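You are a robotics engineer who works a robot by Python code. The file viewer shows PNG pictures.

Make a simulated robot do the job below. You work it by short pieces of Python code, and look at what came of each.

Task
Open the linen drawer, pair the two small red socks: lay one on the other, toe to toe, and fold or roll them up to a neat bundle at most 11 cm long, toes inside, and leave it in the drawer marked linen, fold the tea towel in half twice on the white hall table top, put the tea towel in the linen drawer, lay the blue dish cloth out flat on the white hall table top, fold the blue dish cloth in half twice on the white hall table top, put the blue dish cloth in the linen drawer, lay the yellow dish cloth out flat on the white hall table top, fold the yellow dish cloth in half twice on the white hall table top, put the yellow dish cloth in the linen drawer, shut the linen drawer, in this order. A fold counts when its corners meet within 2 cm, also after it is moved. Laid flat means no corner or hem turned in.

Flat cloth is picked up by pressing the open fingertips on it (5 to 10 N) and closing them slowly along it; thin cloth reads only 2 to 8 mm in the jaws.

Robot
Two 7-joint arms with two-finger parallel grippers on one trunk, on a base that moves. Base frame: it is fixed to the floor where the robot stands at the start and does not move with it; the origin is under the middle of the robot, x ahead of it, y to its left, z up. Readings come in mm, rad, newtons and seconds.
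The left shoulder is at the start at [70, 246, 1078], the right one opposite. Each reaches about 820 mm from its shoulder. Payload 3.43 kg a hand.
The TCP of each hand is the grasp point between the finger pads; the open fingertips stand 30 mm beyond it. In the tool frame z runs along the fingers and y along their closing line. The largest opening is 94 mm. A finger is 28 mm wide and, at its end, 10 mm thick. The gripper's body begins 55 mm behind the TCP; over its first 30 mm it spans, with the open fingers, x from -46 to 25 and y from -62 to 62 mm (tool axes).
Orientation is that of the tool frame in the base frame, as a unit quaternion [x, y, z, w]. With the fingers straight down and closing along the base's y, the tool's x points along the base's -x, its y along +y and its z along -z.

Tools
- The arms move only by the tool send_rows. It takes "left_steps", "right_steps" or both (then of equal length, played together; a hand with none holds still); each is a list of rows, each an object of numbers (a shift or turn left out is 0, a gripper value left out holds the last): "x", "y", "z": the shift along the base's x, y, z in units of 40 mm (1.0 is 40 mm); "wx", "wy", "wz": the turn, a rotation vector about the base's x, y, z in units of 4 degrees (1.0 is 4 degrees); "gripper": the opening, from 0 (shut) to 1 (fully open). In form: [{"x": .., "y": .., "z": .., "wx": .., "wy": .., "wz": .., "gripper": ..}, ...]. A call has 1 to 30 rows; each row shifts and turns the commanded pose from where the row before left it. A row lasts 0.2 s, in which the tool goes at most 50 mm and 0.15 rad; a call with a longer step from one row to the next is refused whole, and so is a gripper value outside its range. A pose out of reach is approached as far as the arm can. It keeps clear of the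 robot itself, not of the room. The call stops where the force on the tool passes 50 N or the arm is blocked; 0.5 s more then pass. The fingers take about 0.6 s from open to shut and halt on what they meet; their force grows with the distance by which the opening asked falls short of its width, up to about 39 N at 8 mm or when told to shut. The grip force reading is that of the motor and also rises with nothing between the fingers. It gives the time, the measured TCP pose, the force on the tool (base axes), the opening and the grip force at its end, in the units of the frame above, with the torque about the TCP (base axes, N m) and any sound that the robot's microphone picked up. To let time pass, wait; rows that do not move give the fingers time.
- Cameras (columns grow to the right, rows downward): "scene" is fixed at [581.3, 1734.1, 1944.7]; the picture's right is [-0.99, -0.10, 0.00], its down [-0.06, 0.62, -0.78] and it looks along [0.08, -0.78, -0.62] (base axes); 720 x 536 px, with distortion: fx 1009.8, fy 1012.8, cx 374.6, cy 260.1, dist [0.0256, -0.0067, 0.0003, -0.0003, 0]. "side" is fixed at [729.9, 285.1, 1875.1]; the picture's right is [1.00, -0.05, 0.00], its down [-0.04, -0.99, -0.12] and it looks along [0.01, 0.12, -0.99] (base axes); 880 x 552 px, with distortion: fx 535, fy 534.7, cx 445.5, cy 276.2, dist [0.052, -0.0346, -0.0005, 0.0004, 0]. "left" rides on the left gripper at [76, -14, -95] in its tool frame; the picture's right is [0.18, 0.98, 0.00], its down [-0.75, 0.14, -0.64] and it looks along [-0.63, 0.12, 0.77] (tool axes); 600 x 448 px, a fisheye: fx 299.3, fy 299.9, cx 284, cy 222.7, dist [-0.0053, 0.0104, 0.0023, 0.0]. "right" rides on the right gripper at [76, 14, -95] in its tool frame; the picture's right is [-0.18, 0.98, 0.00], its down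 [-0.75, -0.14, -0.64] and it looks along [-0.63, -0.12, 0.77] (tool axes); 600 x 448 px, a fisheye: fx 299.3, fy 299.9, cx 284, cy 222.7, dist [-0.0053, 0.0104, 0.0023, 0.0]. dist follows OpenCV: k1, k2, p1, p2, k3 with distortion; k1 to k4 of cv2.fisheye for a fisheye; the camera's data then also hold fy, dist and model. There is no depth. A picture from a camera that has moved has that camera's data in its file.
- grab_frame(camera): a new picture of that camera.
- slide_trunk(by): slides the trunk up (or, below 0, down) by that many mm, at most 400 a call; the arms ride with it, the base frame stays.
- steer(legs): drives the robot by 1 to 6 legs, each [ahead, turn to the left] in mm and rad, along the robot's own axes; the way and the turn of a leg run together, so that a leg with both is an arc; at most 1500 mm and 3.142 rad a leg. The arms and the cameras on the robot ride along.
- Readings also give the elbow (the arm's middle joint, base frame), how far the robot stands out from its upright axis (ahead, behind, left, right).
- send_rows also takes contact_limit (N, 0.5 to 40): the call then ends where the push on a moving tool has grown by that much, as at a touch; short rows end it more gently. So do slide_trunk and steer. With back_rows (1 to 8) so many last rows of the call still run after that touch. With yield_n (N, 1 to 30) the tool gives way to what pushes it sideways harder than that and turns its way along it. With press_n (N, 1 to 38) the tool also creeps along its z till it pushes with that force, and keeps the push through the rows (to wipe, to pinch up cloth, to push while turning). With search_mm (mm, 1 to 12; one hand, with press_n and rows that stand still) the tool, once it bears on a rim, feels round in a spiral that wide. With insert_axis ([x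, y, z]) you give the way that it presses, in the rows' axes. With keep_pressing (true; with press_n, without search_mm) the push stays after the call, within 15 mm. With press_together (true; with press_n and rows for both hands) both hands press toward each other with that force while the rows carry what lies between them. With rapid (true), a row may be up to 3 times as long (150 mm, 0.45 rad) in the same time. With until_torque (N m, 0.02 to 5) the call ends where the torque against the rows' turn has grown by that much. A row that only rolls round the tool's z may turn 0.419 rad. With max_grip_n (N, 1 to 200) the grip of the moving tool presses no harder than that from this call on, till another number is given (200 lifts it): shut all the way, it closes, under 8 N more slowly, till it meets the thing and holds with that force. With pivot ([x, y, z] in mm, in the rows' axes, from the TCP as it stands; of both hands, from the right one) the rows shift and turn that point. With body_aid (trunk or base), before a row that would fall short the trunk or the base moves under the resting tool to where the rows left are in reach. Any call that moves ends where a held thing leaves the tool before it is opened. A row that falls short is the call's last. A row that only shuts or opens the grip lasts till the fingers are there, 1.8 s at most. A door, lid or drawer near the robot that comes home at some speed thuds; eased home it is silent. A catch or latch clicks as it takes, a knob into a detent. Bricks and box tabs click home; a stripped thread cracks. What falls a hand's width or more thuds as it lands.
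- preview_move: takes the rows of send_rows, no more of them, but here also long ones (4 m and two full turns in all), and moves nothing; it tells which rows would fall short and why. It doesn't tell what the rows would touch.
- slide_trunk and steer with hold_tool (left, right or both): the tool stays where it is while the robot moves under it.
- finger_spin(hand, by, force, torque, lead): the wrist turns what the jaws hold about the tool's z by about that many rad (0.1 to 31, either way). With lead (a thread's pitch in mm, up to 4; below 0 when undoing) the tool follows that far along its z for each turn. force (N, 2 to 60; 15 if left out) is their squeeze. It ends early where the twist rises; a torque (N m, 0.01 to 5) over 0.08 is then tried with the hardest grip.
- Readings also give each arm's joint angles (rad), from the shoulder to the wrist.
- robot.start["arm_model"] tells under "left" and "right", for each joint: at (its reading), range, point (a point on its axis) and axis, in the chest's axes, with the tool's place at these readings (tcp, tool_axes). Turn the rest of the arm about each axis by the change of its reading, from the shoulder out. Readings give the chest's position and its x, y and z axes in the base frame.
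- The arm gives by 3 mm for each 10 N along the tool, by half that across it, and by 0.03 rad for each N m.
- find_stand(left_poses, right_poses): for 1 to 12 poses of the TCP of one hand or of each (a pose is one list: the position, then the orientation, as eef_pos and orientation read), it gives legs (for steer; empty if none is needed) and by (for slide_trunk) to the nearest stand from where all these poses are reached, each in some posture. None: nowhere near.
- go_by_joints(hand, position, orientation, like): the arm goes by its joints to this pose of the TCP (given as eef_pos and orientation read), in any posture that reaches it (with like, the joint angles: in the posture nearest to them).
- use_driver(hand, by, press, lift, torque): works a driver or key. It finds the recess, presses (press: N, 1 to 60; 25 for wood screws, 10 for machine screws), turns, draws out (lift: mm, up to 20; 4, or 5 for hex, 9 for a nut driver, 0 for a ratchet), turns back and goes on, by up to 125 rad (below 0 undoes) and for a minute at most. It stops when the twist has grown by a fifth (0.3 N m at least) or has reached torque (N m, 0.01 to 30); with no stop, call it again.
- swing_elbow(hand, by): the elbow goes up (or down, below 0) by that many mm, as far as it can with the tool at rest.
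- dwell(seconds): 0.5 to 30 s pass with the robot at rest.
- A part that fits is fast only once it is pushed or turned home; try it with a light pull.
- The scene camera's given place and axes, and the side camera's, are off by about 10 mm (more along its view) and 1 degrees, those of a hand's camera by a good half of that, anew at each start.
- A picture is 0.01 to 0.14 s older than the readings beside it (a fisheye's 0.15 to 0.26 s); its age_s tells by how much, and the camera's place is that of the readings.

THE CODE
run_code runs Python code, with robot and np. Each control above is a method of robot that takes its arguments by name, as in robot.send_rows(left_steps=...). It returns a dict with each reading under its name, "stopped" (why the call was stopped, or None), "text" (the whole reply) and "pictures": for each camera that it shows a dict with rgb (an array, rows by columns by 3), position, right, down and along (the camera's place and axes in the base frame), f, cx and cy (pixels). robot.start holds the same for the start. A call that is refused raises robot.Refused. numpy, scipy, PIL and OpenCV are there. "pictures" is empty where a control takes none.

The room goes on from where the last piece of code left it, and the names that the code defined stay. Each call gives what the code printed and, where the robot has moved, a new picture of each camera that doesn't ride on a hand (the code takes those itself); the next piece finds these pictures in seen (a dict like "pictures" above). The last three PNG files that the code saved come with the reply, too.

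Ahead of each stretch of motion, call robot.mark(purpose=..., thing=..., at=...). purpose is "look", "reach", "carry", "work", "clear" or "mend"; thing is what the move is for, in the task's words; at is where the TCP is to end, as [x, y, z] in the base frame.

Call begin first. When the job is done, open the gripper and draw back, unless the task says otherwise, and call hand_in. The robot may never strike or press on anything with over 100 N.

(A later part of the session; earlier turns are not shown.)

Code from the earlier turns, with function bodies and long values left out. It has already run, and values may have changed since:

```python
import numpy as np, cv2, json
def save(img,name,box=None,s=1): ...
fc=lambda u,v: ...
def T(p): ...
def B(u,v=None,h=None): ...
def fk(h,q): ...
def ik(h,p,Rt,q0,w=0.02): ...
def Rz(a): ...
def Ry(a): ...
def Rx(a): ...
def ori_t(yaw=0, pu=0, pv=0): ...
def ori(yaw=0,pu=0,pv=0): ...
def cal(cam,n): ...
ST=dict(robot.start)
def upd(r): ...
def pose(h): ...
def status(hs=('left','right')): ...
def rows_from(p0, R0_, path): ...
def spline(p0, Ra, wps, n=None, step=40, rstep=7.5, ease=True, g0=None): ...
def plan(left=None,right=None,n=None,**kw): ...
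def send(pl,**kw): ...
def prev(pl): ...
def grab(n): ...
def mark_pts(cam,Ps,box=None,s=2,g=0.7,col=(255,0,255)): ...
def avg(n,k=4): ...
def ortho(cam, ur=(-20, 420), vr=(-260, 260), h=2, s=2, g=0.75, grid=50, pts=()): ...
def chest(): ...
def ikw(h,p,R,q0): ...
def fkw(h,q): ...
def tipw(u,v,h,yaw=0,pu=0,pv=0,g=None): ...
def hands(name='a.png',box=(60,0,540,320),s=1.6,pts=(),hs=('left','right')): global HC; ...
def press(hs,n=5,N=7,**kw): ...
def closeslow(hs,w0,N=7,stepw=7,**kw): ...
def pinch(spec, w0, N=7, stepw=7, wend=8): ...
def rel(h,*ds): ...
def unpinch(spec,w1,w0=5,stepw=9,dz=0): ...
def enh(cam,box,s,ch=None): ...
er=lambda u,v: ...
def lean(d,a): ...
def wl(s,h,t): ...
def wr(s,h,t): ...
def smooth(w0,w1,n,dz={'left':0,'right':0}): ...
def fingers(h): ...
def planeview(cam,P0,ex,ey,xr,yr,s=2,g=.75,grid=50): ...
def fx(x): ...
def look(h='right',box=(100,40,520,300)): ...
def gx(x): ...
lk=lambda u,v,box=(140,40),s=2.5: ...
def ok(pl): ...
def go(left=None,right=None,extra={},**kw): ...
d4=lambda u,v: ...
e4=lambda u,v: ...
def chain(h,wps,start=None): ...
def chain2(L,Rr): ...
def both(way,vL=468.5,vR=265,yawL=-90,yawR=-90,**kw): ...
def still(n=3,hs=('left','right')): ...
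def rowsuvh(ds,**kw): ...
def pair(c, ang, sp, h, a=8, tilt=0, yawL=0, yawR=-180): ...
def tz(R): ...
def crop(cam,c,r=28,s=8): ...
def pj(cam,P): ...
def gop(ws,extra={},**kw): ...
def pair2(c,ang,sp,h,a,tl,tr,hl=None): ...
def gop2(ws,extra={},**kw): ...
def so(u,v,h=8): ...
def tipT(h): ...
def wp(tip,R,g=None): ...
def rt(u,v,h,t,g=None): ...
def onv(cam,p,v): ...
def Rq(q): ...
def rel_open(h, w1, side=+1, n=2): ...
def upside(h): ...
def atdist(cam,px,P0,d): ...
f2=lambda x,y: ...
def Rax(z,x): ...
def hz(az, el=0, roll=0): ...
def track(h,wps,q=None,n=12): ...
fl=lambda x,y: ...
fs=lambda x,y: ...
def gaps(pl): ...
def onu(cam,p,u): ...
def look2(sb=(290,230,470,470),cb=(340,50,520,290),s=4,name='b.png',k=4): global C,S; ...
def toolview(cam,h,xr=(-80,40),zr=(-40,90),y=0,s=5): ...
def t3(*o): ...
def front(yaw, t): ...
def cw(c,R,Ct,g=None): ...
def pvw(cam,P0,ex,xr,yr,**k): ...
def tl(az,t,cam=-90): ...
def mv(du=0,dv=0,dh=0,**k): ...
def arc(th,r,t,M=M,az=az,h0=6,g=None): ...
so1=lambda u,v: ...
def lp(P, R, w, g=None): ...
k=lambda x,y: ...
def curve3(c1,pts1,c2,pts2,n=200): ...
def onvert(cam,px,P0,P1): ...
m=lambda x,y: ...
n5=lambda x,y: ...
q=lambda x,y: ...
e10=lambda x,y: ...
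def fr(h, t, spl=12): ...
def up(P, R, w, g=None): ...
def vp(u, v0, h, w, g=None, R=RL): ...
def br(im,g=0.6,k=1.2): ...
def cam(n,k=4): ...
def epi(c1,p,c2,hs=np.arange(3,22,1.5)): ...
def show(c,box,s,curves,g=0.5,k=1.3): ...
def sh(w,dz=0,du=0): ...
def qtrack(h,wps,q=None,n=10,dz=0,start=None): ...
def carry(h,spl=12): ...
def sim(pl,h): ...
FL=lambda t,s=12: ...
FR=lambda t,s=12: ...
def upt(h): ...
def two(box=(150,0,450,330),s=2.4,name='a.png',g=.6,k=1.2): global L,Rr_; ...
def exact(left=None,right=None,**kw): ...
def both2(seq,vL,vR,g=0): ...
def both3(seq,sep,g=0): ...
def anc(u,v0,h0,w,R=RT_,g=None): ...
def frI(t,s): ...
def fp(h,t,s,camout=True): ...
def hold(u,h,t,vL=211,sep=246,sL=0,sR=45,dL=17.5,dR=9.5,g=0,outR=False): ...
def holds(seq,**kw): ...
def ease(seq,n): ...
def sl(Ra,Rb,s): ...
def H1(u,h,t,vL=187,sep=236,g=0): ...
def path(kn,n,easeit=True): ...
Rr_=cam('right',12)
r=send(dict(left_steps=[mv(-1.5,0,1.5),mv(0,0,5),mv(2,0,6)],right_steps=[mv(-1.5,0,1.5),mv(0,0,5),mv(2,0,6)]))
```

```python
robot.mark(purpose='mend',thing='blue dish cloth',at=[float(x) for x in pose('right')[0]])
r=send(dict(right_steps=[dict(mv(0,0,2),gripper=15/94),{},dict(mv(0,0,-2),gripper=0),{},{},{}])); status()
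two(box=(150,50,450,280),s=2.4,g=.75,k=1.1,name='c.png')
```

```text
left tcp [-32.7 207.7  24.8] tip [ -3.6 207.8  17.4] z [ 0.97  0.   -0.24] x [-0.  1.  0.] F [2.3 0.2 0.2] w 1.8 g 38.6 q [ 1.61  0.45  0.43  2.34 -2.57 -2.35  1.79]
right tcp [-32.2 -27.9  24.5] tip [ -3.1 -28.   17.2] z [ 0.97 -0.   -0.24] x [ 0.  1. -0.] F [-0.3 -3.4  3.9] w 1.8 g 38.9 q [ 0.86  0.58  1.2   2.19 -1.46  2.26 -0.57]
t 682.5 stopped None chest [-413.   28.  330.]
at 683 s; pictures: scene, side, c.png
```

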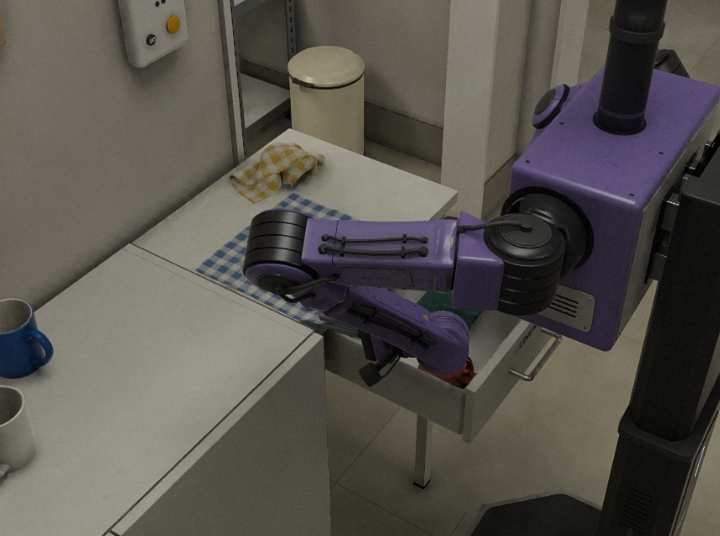

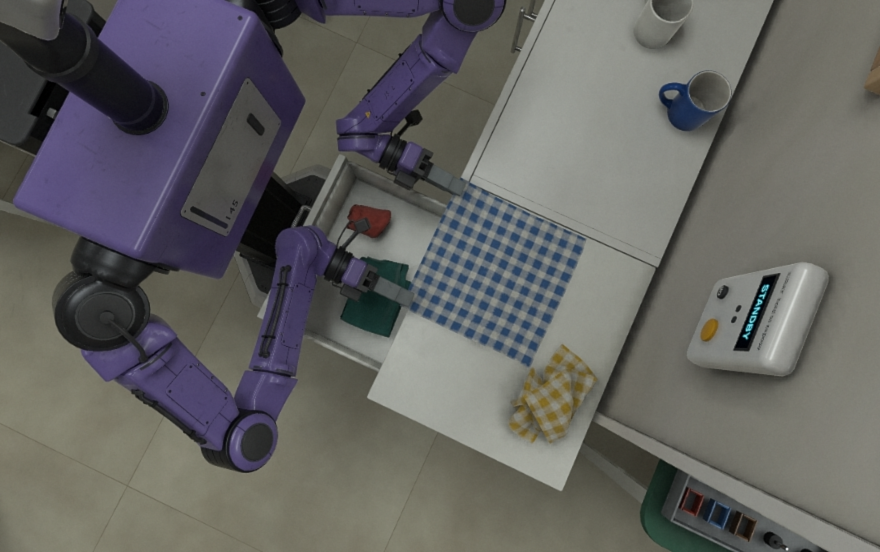

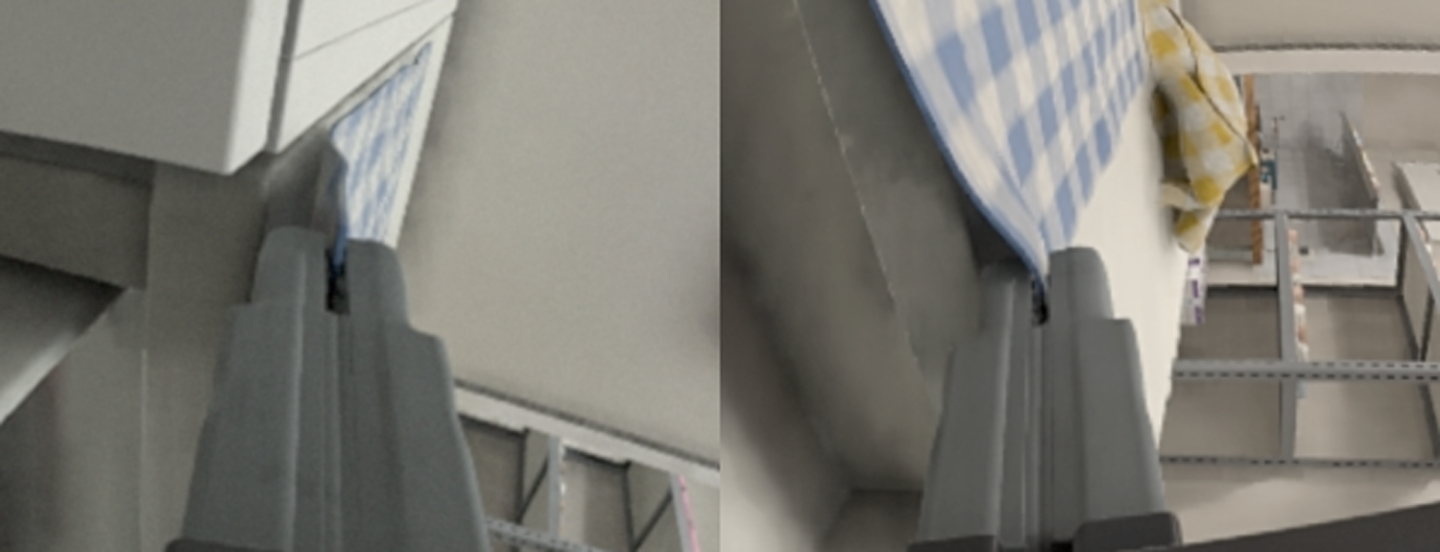

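```python
S=cam('side',10)
save(np.hstack([ortho(S,ur=(-50,40),vr=(160,250),h=20,s=6,grid=10),ortho(S,ur=(-50,40),vr=(-70,20),h=20,s=6,grid=10)]),'a.png')
lift=path([(-19.1,21,76,208),(-5,33,71,206),(30,66,55,200),(55,140,28,192),(35,222,10,188),(-10,260,3,187),(-32,258,0,187)],24)
x=[H1(*s) for s in lift]; pl=exact([a for a,b in x],[b for a,b in x])
if ok(pl):
    robot.mark(purpose='work',thing='blue dish cloth',at=[float(c) for c in x[-1][0][0]])
    r=send(pl); status()
```

```text
left tcp [-32.  187.9 271.4] tip [-31.9 187.8 241.4] z [ 0. -0. -1.] x [ 0.  1. -0.] F [ 0.6 -0.1 -1.1] w 1.8 g 38.8 q [ 2.79  0.59  0.7   2.13 -0.31 -1.44 -0.27]
right tcp [-32.4 -49.  272.4] tip [-32.3 -48.9 242.4] z [ 0.  0. -1.] x [-0.  1.  0.] F [-0.2 -0.1  0. ] w 1.8 g 39.4 q [ 1.56  0.64  1.99  2.08  0.78  2.5  -1.05]
t 687.9 stopped None chest [-413.   28.  329.]
at 688 s; pictures: scene, side, a.png
```

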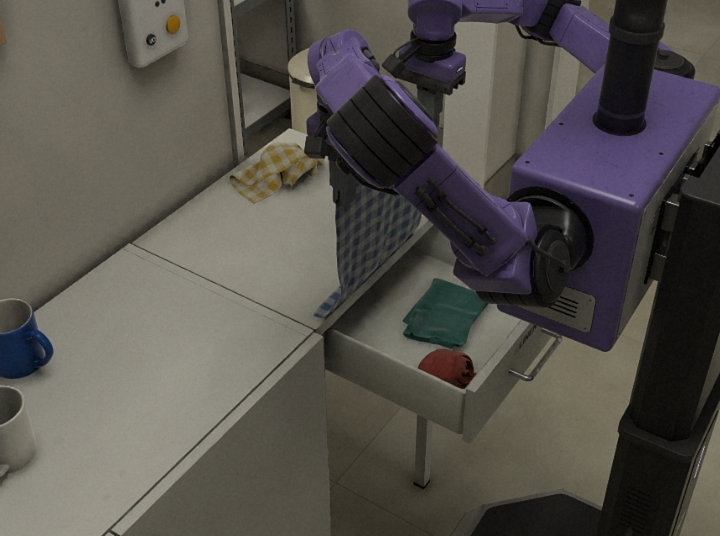

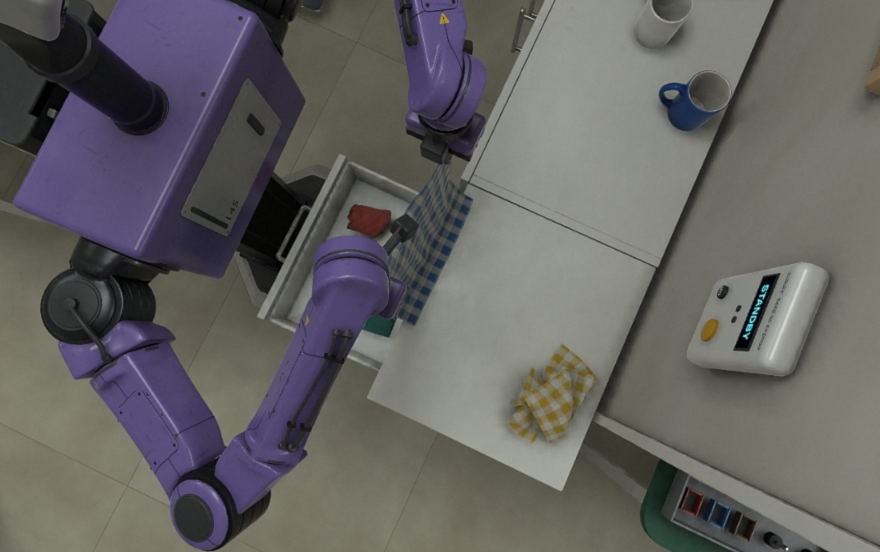

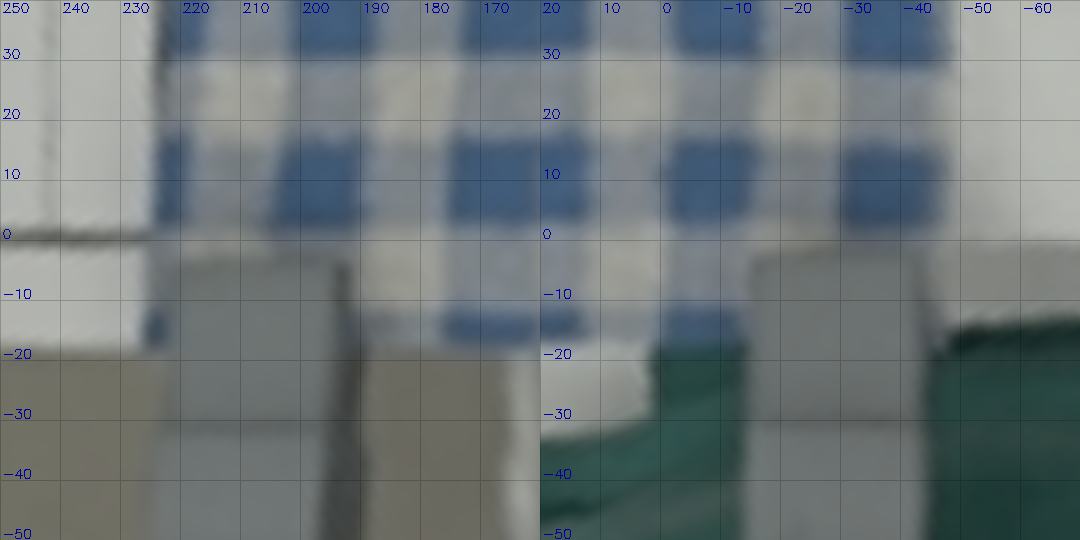

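```python
two(box=(100,0,500,330),s=1.9,g=.75,k=1.1,name='c.png')
C=cam('scene',2); save(br(C['rgb'],.7,1.15),'b.png',box=(280,100,480,360),s=3.5)
```

```text
at 688 s; pictures: c.png, b.png
```

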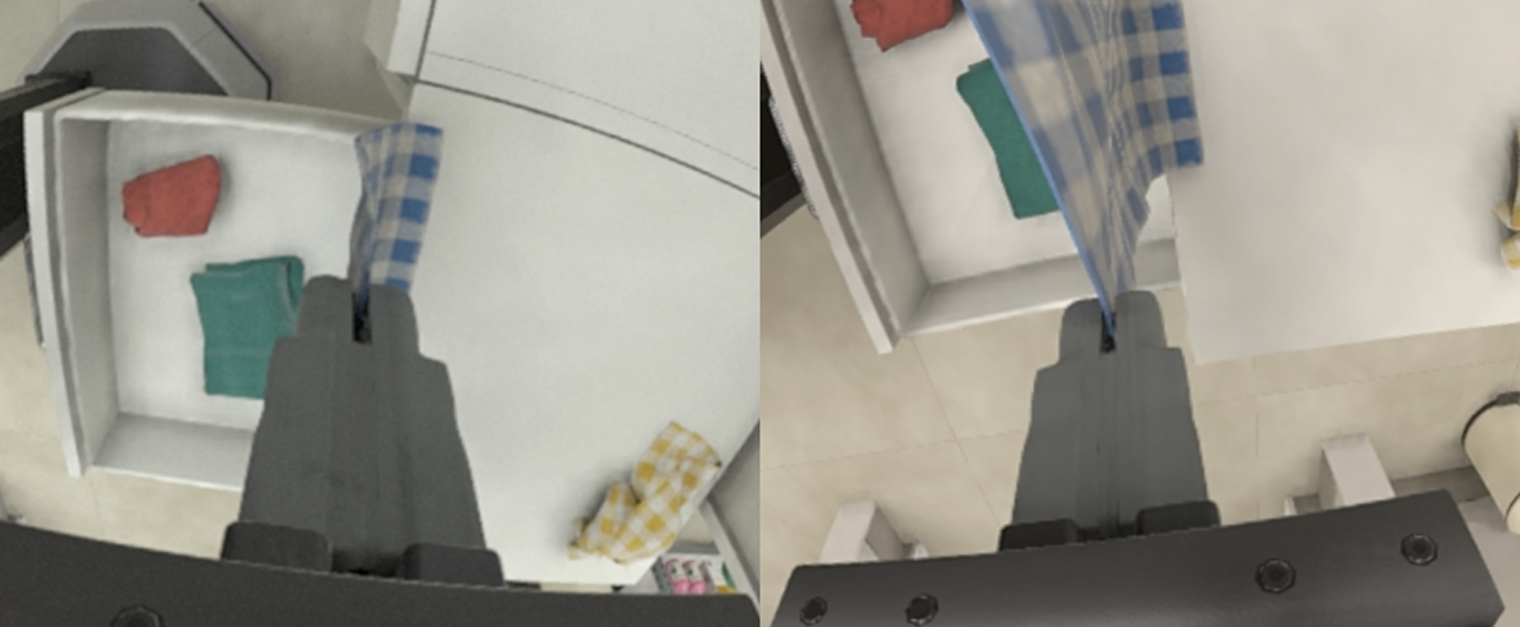

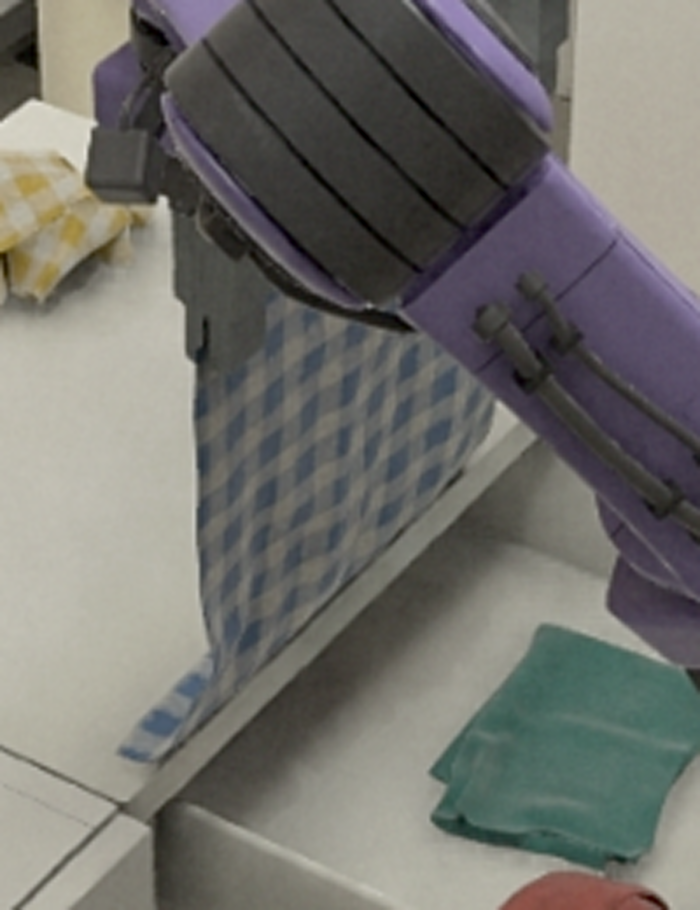

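```python
x=[H1(u,h,0) for u,h in ((-40,259),(-51,260),(-61,260),(-65,258),(-58,256),(-48,255))]
r=send(exact([a for a,b in x],[b for a,b in x])); status()
```

```text
left tcp [-48.2 186.6 269.5] tip [-48.2 186.7 239.5] z [ 0.  0. -1.] x [0. 1. 0.] F [-1.  -0.6 -0.7] w 1.8 g 39.1 q [ 2.69  0.71  0.84  2.18 -0.38 -1.55 -0.1 ]
right tcp [-48.1 -49.3 269.4] tip [-48.1 -49.4 239.4] z [-0. -0. -1.] x [-0.  1. -0.] F [-0.7 -0.   0.6] w 1.8 g 38.7 q [ 1.58  0.66  1.97  2.13  0.84  2.46 -0.98]
t 690.3 stopped None chest [-414.   28.  328.]
at 691 s; pictures: scene, side
```

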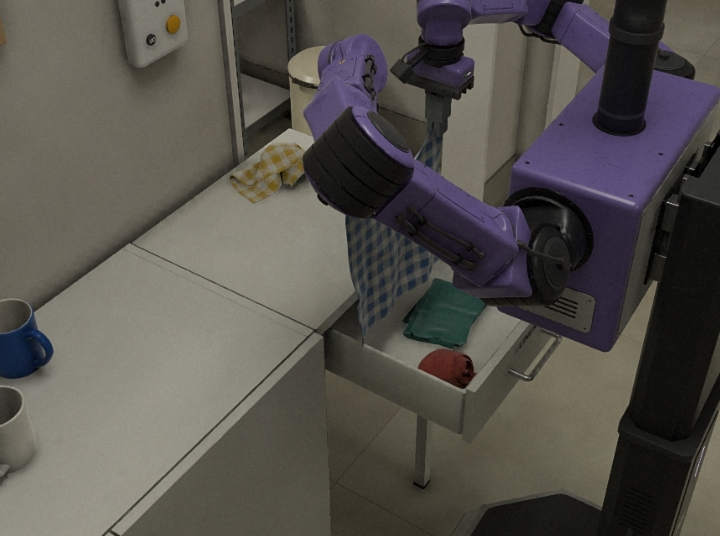

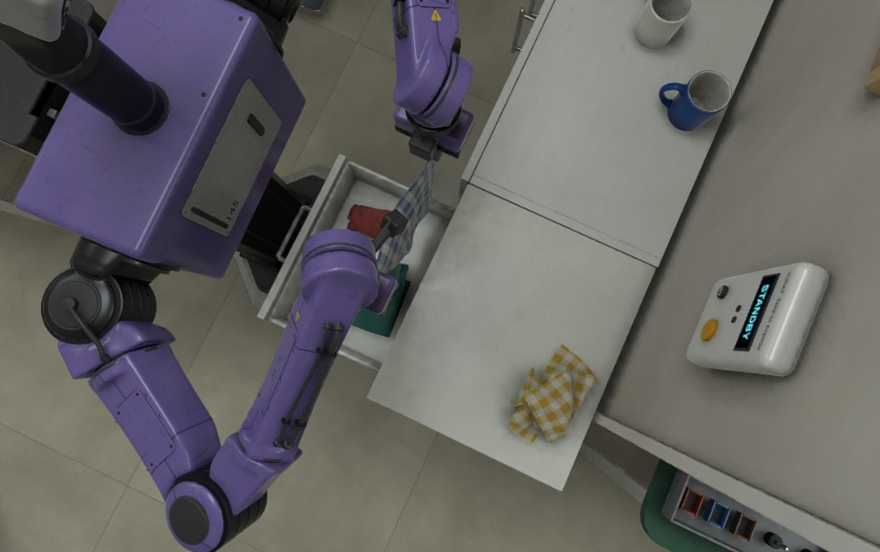

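```python
two(box=(100,0,500,330),s=1.9,g=.75,k=1.1,name='c.png')
C=cam('scene',2); save(br(C['rgb'],.7,1.15),'b.png',box=(280,100,480,360),s=3.5)
```

```text
at 693 s; pictures: c.png, b.png
```

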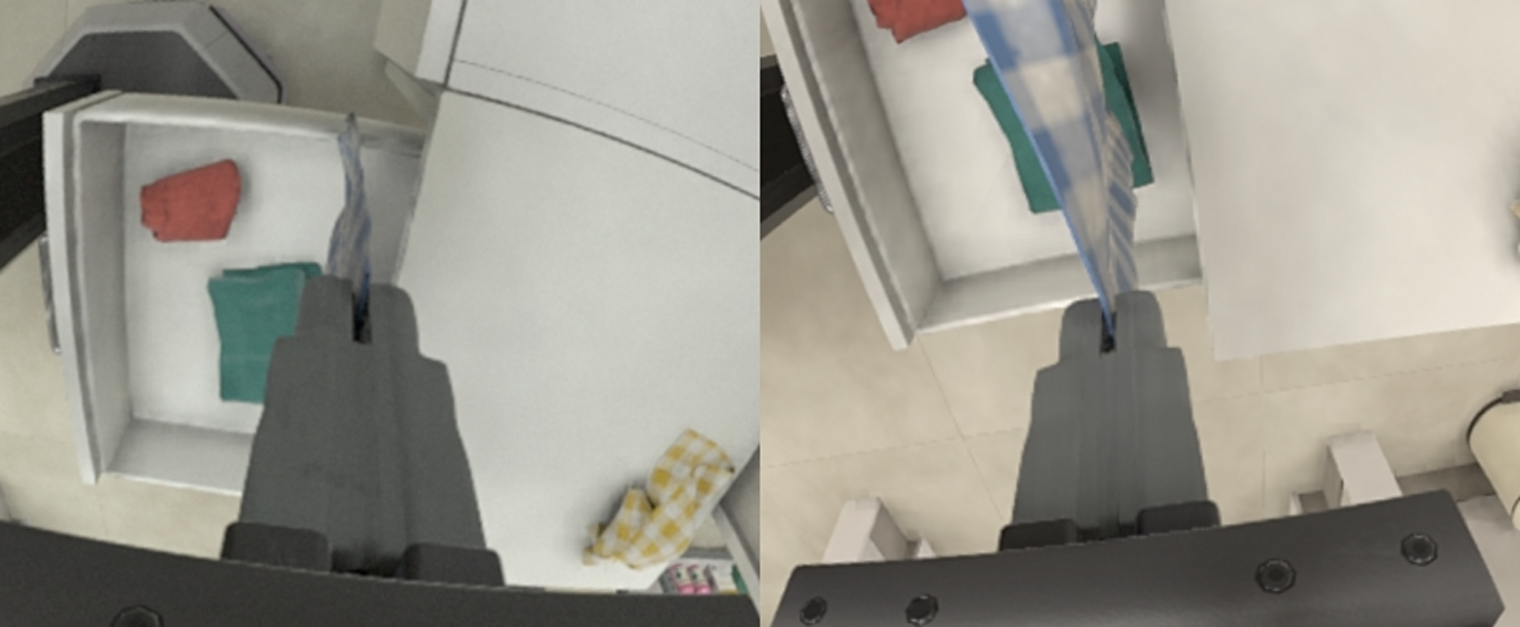

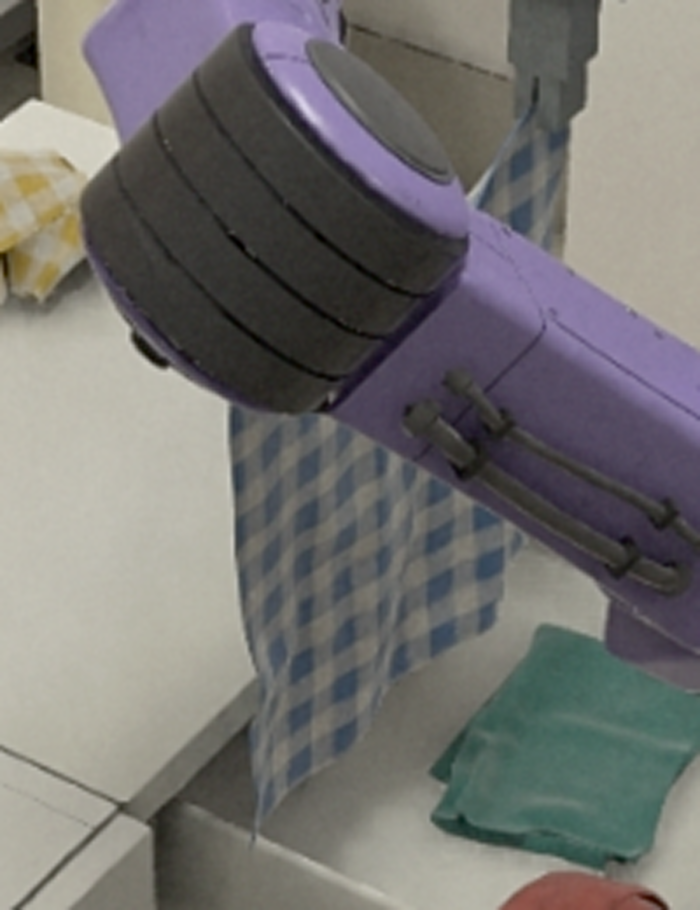

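```python
import inspect
status()
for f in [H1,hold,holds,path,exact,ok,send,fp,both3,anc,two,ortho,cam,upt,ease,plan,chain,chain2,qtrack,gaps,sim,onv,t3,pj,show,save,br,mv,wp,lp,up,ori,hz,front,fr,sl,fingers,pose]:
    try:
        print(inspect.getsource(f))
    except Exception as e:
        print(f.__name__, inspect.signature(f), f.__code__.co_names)
```

```text
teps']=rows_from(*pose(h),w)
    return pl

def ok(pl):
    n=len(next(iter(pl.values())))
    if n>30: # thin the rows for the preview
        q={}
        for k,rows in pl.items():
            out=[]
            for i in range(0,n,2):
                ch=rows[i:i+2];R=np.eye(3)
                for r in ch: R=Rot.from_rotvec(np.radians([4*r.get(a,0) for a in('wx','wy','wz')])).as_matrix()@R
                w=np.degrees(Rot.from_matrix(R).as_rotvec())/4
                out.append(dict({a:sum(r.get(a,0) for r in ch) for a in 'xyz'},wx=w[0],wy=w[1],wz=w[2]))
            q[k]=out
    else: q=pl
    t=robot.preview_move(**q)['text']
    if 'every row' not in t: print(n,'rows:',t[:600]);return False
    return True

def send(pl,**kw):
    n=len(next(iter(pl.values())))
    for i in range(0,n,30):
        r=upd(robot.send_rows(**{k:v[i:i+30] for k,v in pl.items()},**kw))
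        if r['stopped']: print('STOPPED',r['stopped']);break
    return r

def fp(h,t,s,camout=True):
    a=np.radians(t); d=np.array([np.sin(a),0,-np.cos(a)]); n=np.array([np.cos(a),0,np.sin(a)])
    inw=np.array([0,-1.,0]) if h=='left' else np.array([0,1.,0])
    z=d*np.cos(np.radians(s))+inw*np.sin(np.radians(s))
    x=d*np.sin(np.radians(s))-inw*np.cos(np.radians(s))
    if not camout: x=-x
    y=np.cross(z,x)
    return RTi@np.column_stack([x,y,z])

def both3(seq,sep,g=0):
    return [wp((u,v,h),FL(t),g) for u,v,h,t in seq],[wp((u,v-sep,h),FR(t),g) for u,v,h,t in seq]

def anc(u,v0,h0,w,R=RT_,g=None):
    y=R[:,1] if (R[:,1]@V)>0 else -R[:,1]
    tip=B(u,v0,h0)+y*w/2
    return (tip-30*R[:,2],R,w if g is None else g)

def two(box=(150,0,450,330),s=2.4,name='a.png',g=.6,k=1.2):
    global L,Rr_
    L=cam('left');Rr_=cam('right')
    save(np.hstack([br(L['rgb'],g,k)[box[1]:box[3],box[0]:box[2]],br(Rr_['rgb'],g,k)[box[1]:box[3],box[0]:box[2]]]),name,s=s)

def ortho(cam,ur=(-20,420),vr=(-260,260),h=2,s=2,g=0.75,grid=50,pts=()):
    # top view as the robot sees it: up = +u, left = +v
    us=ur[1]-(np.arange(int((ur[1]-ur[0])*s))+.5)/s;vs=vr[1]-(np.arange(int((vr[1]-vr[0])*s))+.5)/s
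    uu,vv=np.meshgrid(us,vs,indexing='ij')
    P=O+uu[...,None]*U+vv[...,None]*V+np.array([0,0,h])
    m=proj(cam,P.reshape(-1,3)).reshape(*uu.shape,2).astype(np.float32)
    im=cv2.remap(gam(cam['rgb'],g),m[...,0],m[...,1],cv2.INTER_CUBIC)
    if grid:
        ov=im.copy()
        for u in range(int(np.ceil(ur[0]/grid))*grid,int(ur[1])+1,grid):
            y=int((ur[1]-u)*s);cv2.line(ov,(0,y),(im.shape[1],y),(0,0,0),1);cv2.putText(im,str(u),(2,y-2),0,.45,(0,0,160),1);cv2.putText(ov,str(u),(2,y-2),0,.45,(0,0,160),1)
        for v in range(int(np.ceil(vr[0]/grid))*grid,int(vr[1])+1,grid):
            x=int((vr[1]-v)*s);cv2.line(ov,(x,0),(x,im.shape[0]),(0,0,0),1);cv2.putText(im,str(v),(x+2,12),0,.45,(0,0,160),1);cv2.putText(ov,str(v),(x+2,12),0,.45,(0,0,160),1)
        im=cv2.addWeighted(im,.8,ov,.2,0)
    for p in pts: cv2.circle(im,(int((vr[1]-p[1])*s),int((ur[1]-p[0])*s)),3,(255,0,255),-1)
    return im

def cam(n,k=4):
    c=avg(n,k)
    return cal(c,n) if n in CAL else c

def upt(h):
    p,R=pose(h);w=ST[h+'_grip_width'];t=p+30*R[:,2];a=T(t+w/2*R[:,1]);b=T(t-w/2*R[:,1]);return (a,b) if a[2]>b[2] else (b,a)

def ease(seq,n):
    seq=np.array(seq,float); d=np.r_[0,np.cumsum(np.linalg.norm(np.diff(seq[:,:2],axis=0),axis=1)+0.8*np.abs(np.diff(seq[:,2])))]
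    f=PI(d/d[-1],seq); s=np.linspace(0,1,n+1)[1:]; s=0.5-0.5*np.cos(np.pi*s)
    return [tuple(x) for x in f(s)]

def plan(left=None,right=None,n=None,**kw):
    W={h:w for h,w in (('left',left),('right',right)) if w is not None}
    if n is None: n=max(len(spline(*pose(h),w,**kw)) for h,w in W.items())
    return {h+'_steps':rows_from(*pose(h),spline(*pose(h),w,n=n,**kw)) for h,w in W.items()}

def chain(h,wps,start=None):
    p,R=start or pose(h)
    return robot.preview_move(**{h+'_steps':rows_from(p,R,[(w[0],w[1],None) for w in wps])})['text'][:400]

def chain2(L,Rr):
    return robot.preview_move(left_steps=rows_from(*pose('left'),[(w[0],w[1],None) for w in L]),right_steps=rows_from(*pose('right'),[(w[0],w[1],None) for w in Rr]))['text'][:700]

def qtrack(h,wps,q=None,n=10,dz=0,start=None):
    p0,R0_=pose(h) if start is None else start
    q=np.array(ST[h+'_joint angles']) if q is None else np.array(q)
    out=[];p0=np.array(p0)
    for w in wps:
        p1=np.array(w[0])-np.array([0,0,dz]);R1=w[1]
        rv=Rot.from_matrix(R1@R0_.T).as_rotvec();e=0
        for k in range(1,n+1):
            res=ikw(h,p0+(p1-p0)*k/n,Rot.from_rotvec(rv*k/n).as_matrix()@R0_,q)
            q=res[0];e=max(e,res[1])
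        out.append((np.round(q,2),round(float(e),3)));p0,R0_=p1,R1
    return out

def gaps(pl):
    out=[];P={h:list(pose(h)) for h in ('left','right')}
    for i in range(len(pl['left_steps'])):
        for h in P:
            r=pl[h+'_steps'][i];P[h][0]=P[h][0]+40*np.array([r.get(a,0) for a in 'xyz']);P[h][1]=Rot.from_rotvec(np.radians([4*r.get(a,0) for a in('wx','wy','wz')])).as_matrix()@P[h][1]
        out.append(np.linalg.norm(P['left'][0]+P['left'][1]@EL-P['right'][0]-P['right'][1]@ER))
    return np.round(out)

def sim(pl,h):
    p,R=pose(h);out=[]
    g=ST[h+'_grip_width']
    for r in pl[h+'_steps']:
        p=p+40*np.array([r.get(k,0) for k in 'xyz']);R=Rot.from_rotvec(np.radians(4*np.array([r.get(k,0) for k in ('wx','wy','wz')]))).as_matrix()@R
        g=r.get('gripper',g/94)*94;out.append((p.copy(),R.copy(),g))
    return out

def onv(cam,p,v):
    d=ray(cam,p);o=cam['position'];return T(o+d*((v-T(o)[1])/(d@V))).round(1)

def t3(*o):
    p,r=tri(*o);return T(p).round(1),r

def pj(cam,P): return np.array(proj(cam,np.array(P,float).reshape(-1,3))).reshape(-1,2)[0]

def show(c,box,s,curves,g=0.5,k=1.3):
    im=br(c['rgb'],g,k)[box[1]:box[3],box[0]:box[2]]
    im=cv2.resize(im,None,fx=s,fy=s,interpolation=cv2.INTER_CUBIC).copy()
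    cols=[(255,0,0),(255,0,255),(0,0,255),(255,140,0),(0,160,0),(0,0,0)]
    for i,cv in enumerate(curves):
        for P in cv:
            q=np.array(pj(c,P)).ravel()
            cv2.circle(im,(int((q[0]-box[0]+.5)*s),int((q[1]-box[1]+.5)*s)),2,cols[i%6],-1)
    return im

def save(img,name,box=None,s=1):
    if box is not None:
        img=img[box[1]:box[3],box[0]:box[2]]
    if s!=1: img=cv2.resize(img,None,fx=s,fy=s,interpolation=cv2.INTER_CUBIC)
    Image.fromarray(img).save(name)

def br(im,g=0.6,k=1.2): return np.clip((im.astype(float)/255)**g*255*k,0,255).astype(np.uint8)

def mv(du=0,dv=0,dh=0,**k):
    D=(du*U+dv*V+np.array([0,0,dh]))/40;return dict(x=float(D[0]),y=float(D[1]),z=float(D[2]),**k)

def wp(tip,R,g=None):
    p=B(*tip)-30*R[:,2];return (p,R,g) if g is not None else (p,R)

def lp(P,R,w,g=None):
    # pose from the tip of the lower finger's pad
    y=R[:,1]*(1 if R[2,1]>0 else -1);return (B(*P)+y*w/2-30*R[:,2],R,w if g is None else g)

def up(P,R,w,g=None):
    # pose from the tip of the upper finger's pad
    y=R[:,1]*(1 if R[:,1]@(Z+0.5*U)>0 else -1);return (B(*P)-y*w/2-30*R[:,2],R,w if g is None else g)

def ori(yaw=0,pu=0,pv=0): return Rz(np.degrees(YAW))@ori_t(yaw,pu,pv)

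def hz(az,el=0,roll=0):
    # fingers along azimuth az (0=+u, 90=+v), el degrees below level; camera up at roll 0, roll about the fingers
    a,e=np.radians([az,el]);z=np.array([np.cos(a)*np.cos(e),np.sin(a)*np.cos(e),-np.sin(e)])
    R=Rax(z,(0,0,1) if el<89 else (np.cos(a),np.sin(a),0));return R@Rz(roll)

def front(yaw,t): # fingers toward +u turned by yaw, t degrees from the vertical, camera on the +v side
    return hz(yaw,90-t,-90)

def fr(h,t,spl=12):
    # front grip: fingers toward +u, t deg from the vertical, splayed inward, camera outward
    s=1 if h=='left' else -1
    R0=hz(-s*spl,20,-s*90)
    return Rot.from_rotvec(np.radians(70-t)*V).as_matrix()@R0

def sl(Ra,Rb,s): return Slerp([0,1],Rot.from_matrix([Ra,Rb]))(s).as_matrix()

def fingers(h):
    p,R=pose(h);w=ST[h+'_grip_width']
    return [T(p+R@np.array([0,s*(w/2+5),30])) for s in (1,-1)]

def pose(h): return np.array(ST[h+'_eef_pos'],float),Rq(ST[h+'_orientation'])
at 693 s; pictures: none, as the robot has not moved
```

```python
status()
S=cam('side');C=cam('scene')
save(C['rgb'],'a.png',s=1.6)
save(ortho(S,(-320,420),(-260,260),3,1.5),'b.png')
two((0,0,600,448),1.3,'c.png')
```

```text
left tcp [-48.2 186.6 269.5] tip [-48.2 186.7 239.5] z [ 0.  0. -1.] x [0. 1. 0.] F [-1.  -0.6 -0.7] w 1.8 g 39.1 q [ 2.69  0.71  0.84  2.18 -0.38 -1.55 -0.1 ]
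right tcp [-48.1 -49.3 269.4] tip [-48.1 -49.4 239.4] z [-0. -0. -1.] x [-0.  1. -0.] F [-0.7 -0.   0.6] w 1.8 g 38.7 q [ 1.58  0.66  1.97  2.13  0.84  2.46 -0.98]
t 690.3 stopped None chest [-414.   28.  328.]
at 693 s; pictures: a.png, b.png, c.png
```

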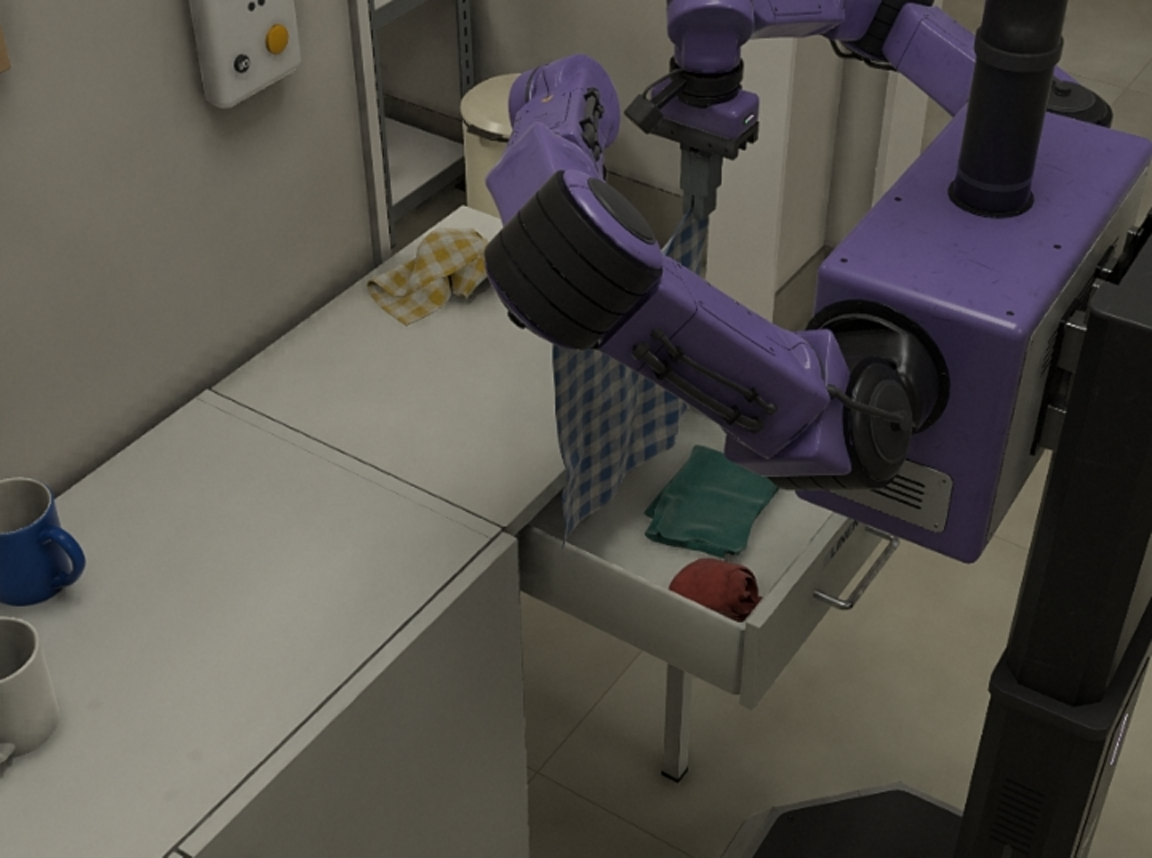

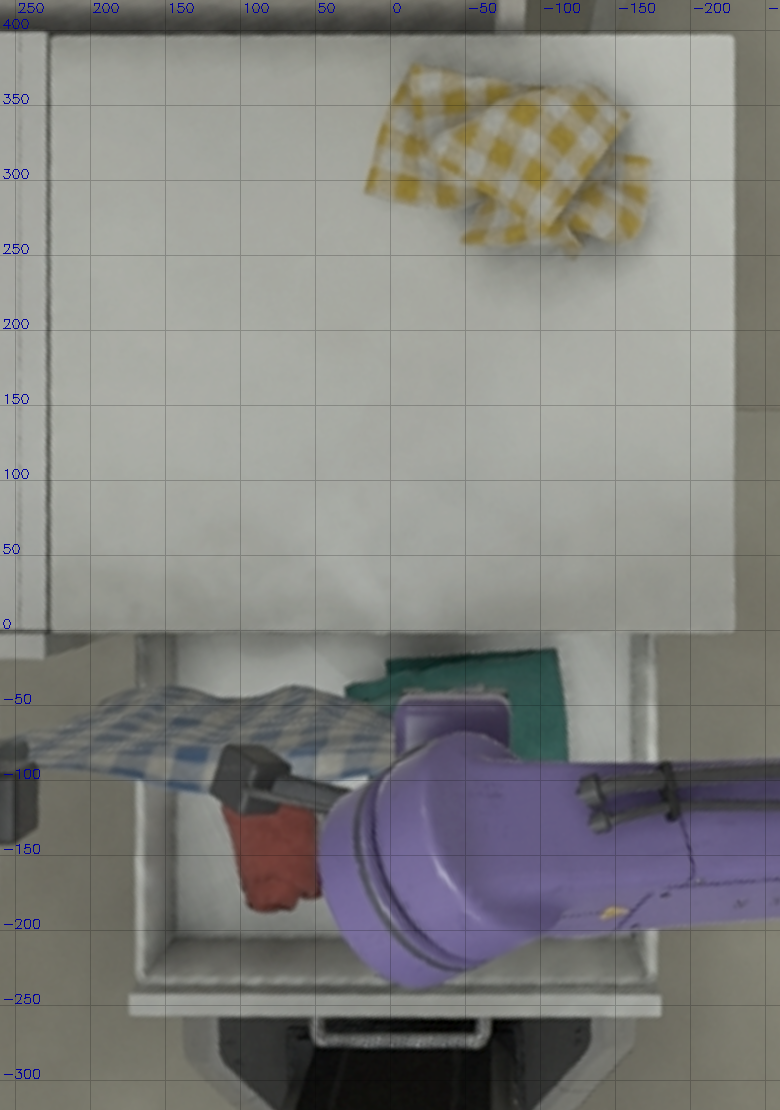

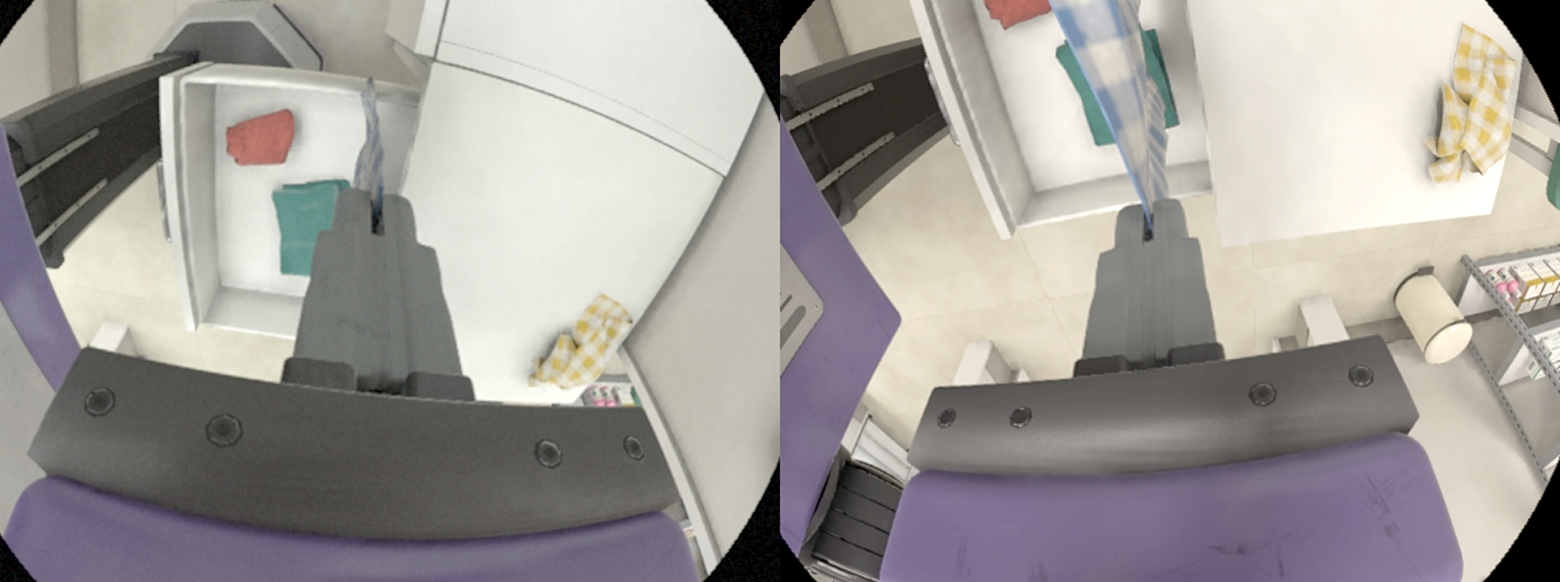

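```python
print([k for k in ST if 'elbow' in k])
for h in ('left','right'): print(h,T(np.array(ST[h+'_elbow'])).round())
seq=path([(-48,255,0,187),(0,254,0,187),(50,245,0,187),(100,222,0,187),(150,185,2,187),(200,150,5,187),(250,132,10,187)],20)
W=[H1(*s) for s in seq]
pl=exact([a for a,b in W],[b for a,b in W]);print(ok(pl))
for h,i in (('left',0),('right',1)):
    print(h); 
    for q in qtrack(h,[W[k][i] for k in (4,9,14,19)]): print(q)
```

```text
['left_elbow', 'right_elbow']
left [-239.  453.  530.]
right [ -83. -361.  342.]
True
left
(array([ 2.2 ,  0.76,  1.24,  1.93, -0.52, -1.86,  0.07]), 0.0)
(array([ 2.08,  0.59,  1.17,  1.6 , -0.61, -1.77, -0.16]), 0.0)
(array([ 1.94,  0.43,  1.1 ,  1.3 , -0.74, -1.58, -0.38]), 0.0)
(array([ 1.83,  0.29,  1.09,  1.02, -0.82, -1.45, -0.54]), 0.0)
right
(array([ 2.09,  0.64,  1.38,  1.9 ,  1.39,  1.9 , -0.93]), 0.0)
(array([ 2.04,  0.5 ,  1.24,  1.58,  1.42,  1.78, -1.1 ]), 0.0)
(array([ 1.89,  0.37,  1.18,  1.29,  1.39,  1.63, -1.18]), 0.0)
(array([ 1.78,  0.25,  1.19,  1.02,  1.35,  1.52, -1.25]), 0.0)
at 693 s; pictures: scene, side
```

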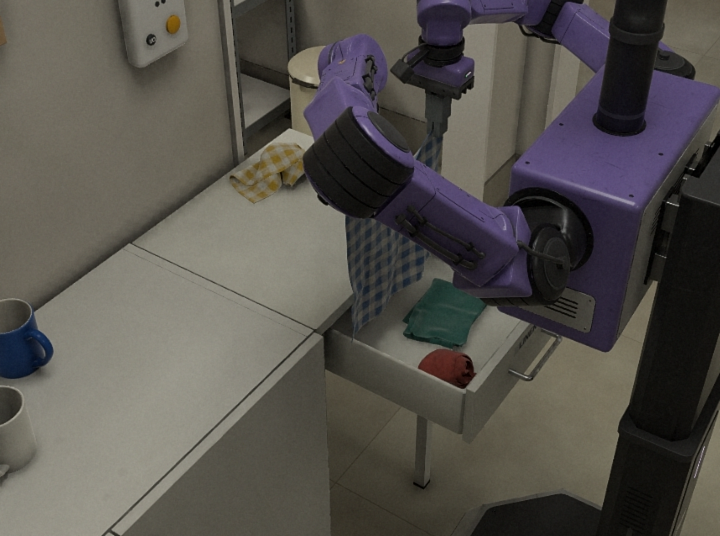

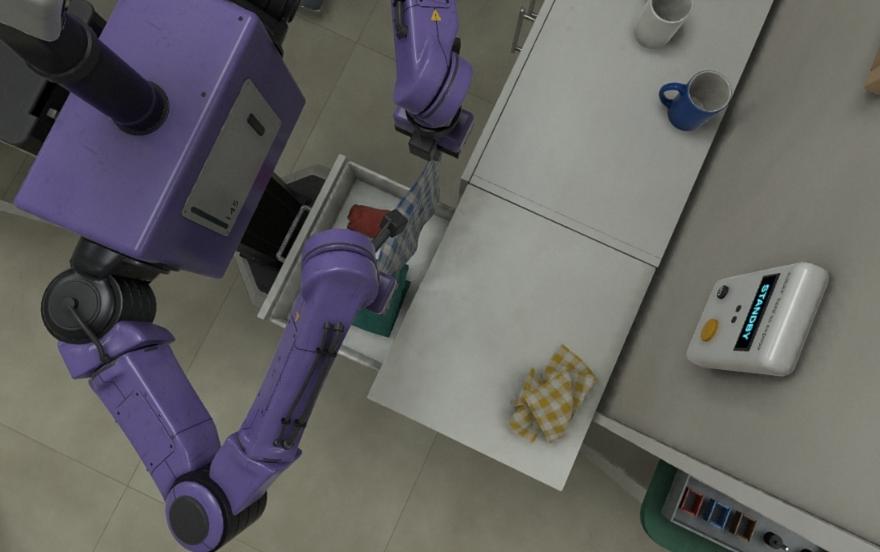

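```python
robot.mark(purpose='work',thing='blue dish cloth',at=list(map(float,W[-1][0][0])))
r=send(pl)
status()
S=cam('side');C=cam('scene')
save(C['rgb'],'a.png',box=(100,60,520,400),s=2.5)
save(ortho(S,(-60,420),(-260,260),3,2),'b.png')
two((0,0,600,448),1.3,'c.png')
```

```text
left tcp [248.  187.1 146.1] tip [253.1 186.9 116.5] z [ 0.17 -0.01 -0.99] x [-0.    1.   -0.01] F [-0.8 -0.7 -0.9] w 1.8 g 39.7 q [ 1.93  0.23  0.86  1.02 -0.63 -1.33 -0.64]
right tcp [247.8 -48.6 145.5] tip [252.9 -48.6 115.9] z [ 0.17 -0.   -0.98] x [-0.  1. -0.] F [-0.7  0.4  0.4] w 1.8 g 39.1 q [ 1.47  0.28  1.77  1.02  0.69  1.87 -1.41]
t 698.4 stopped None chest [-413.   28.  329.]
at 699 s; pictures: scene, side, a.png, b.png, c.png
```

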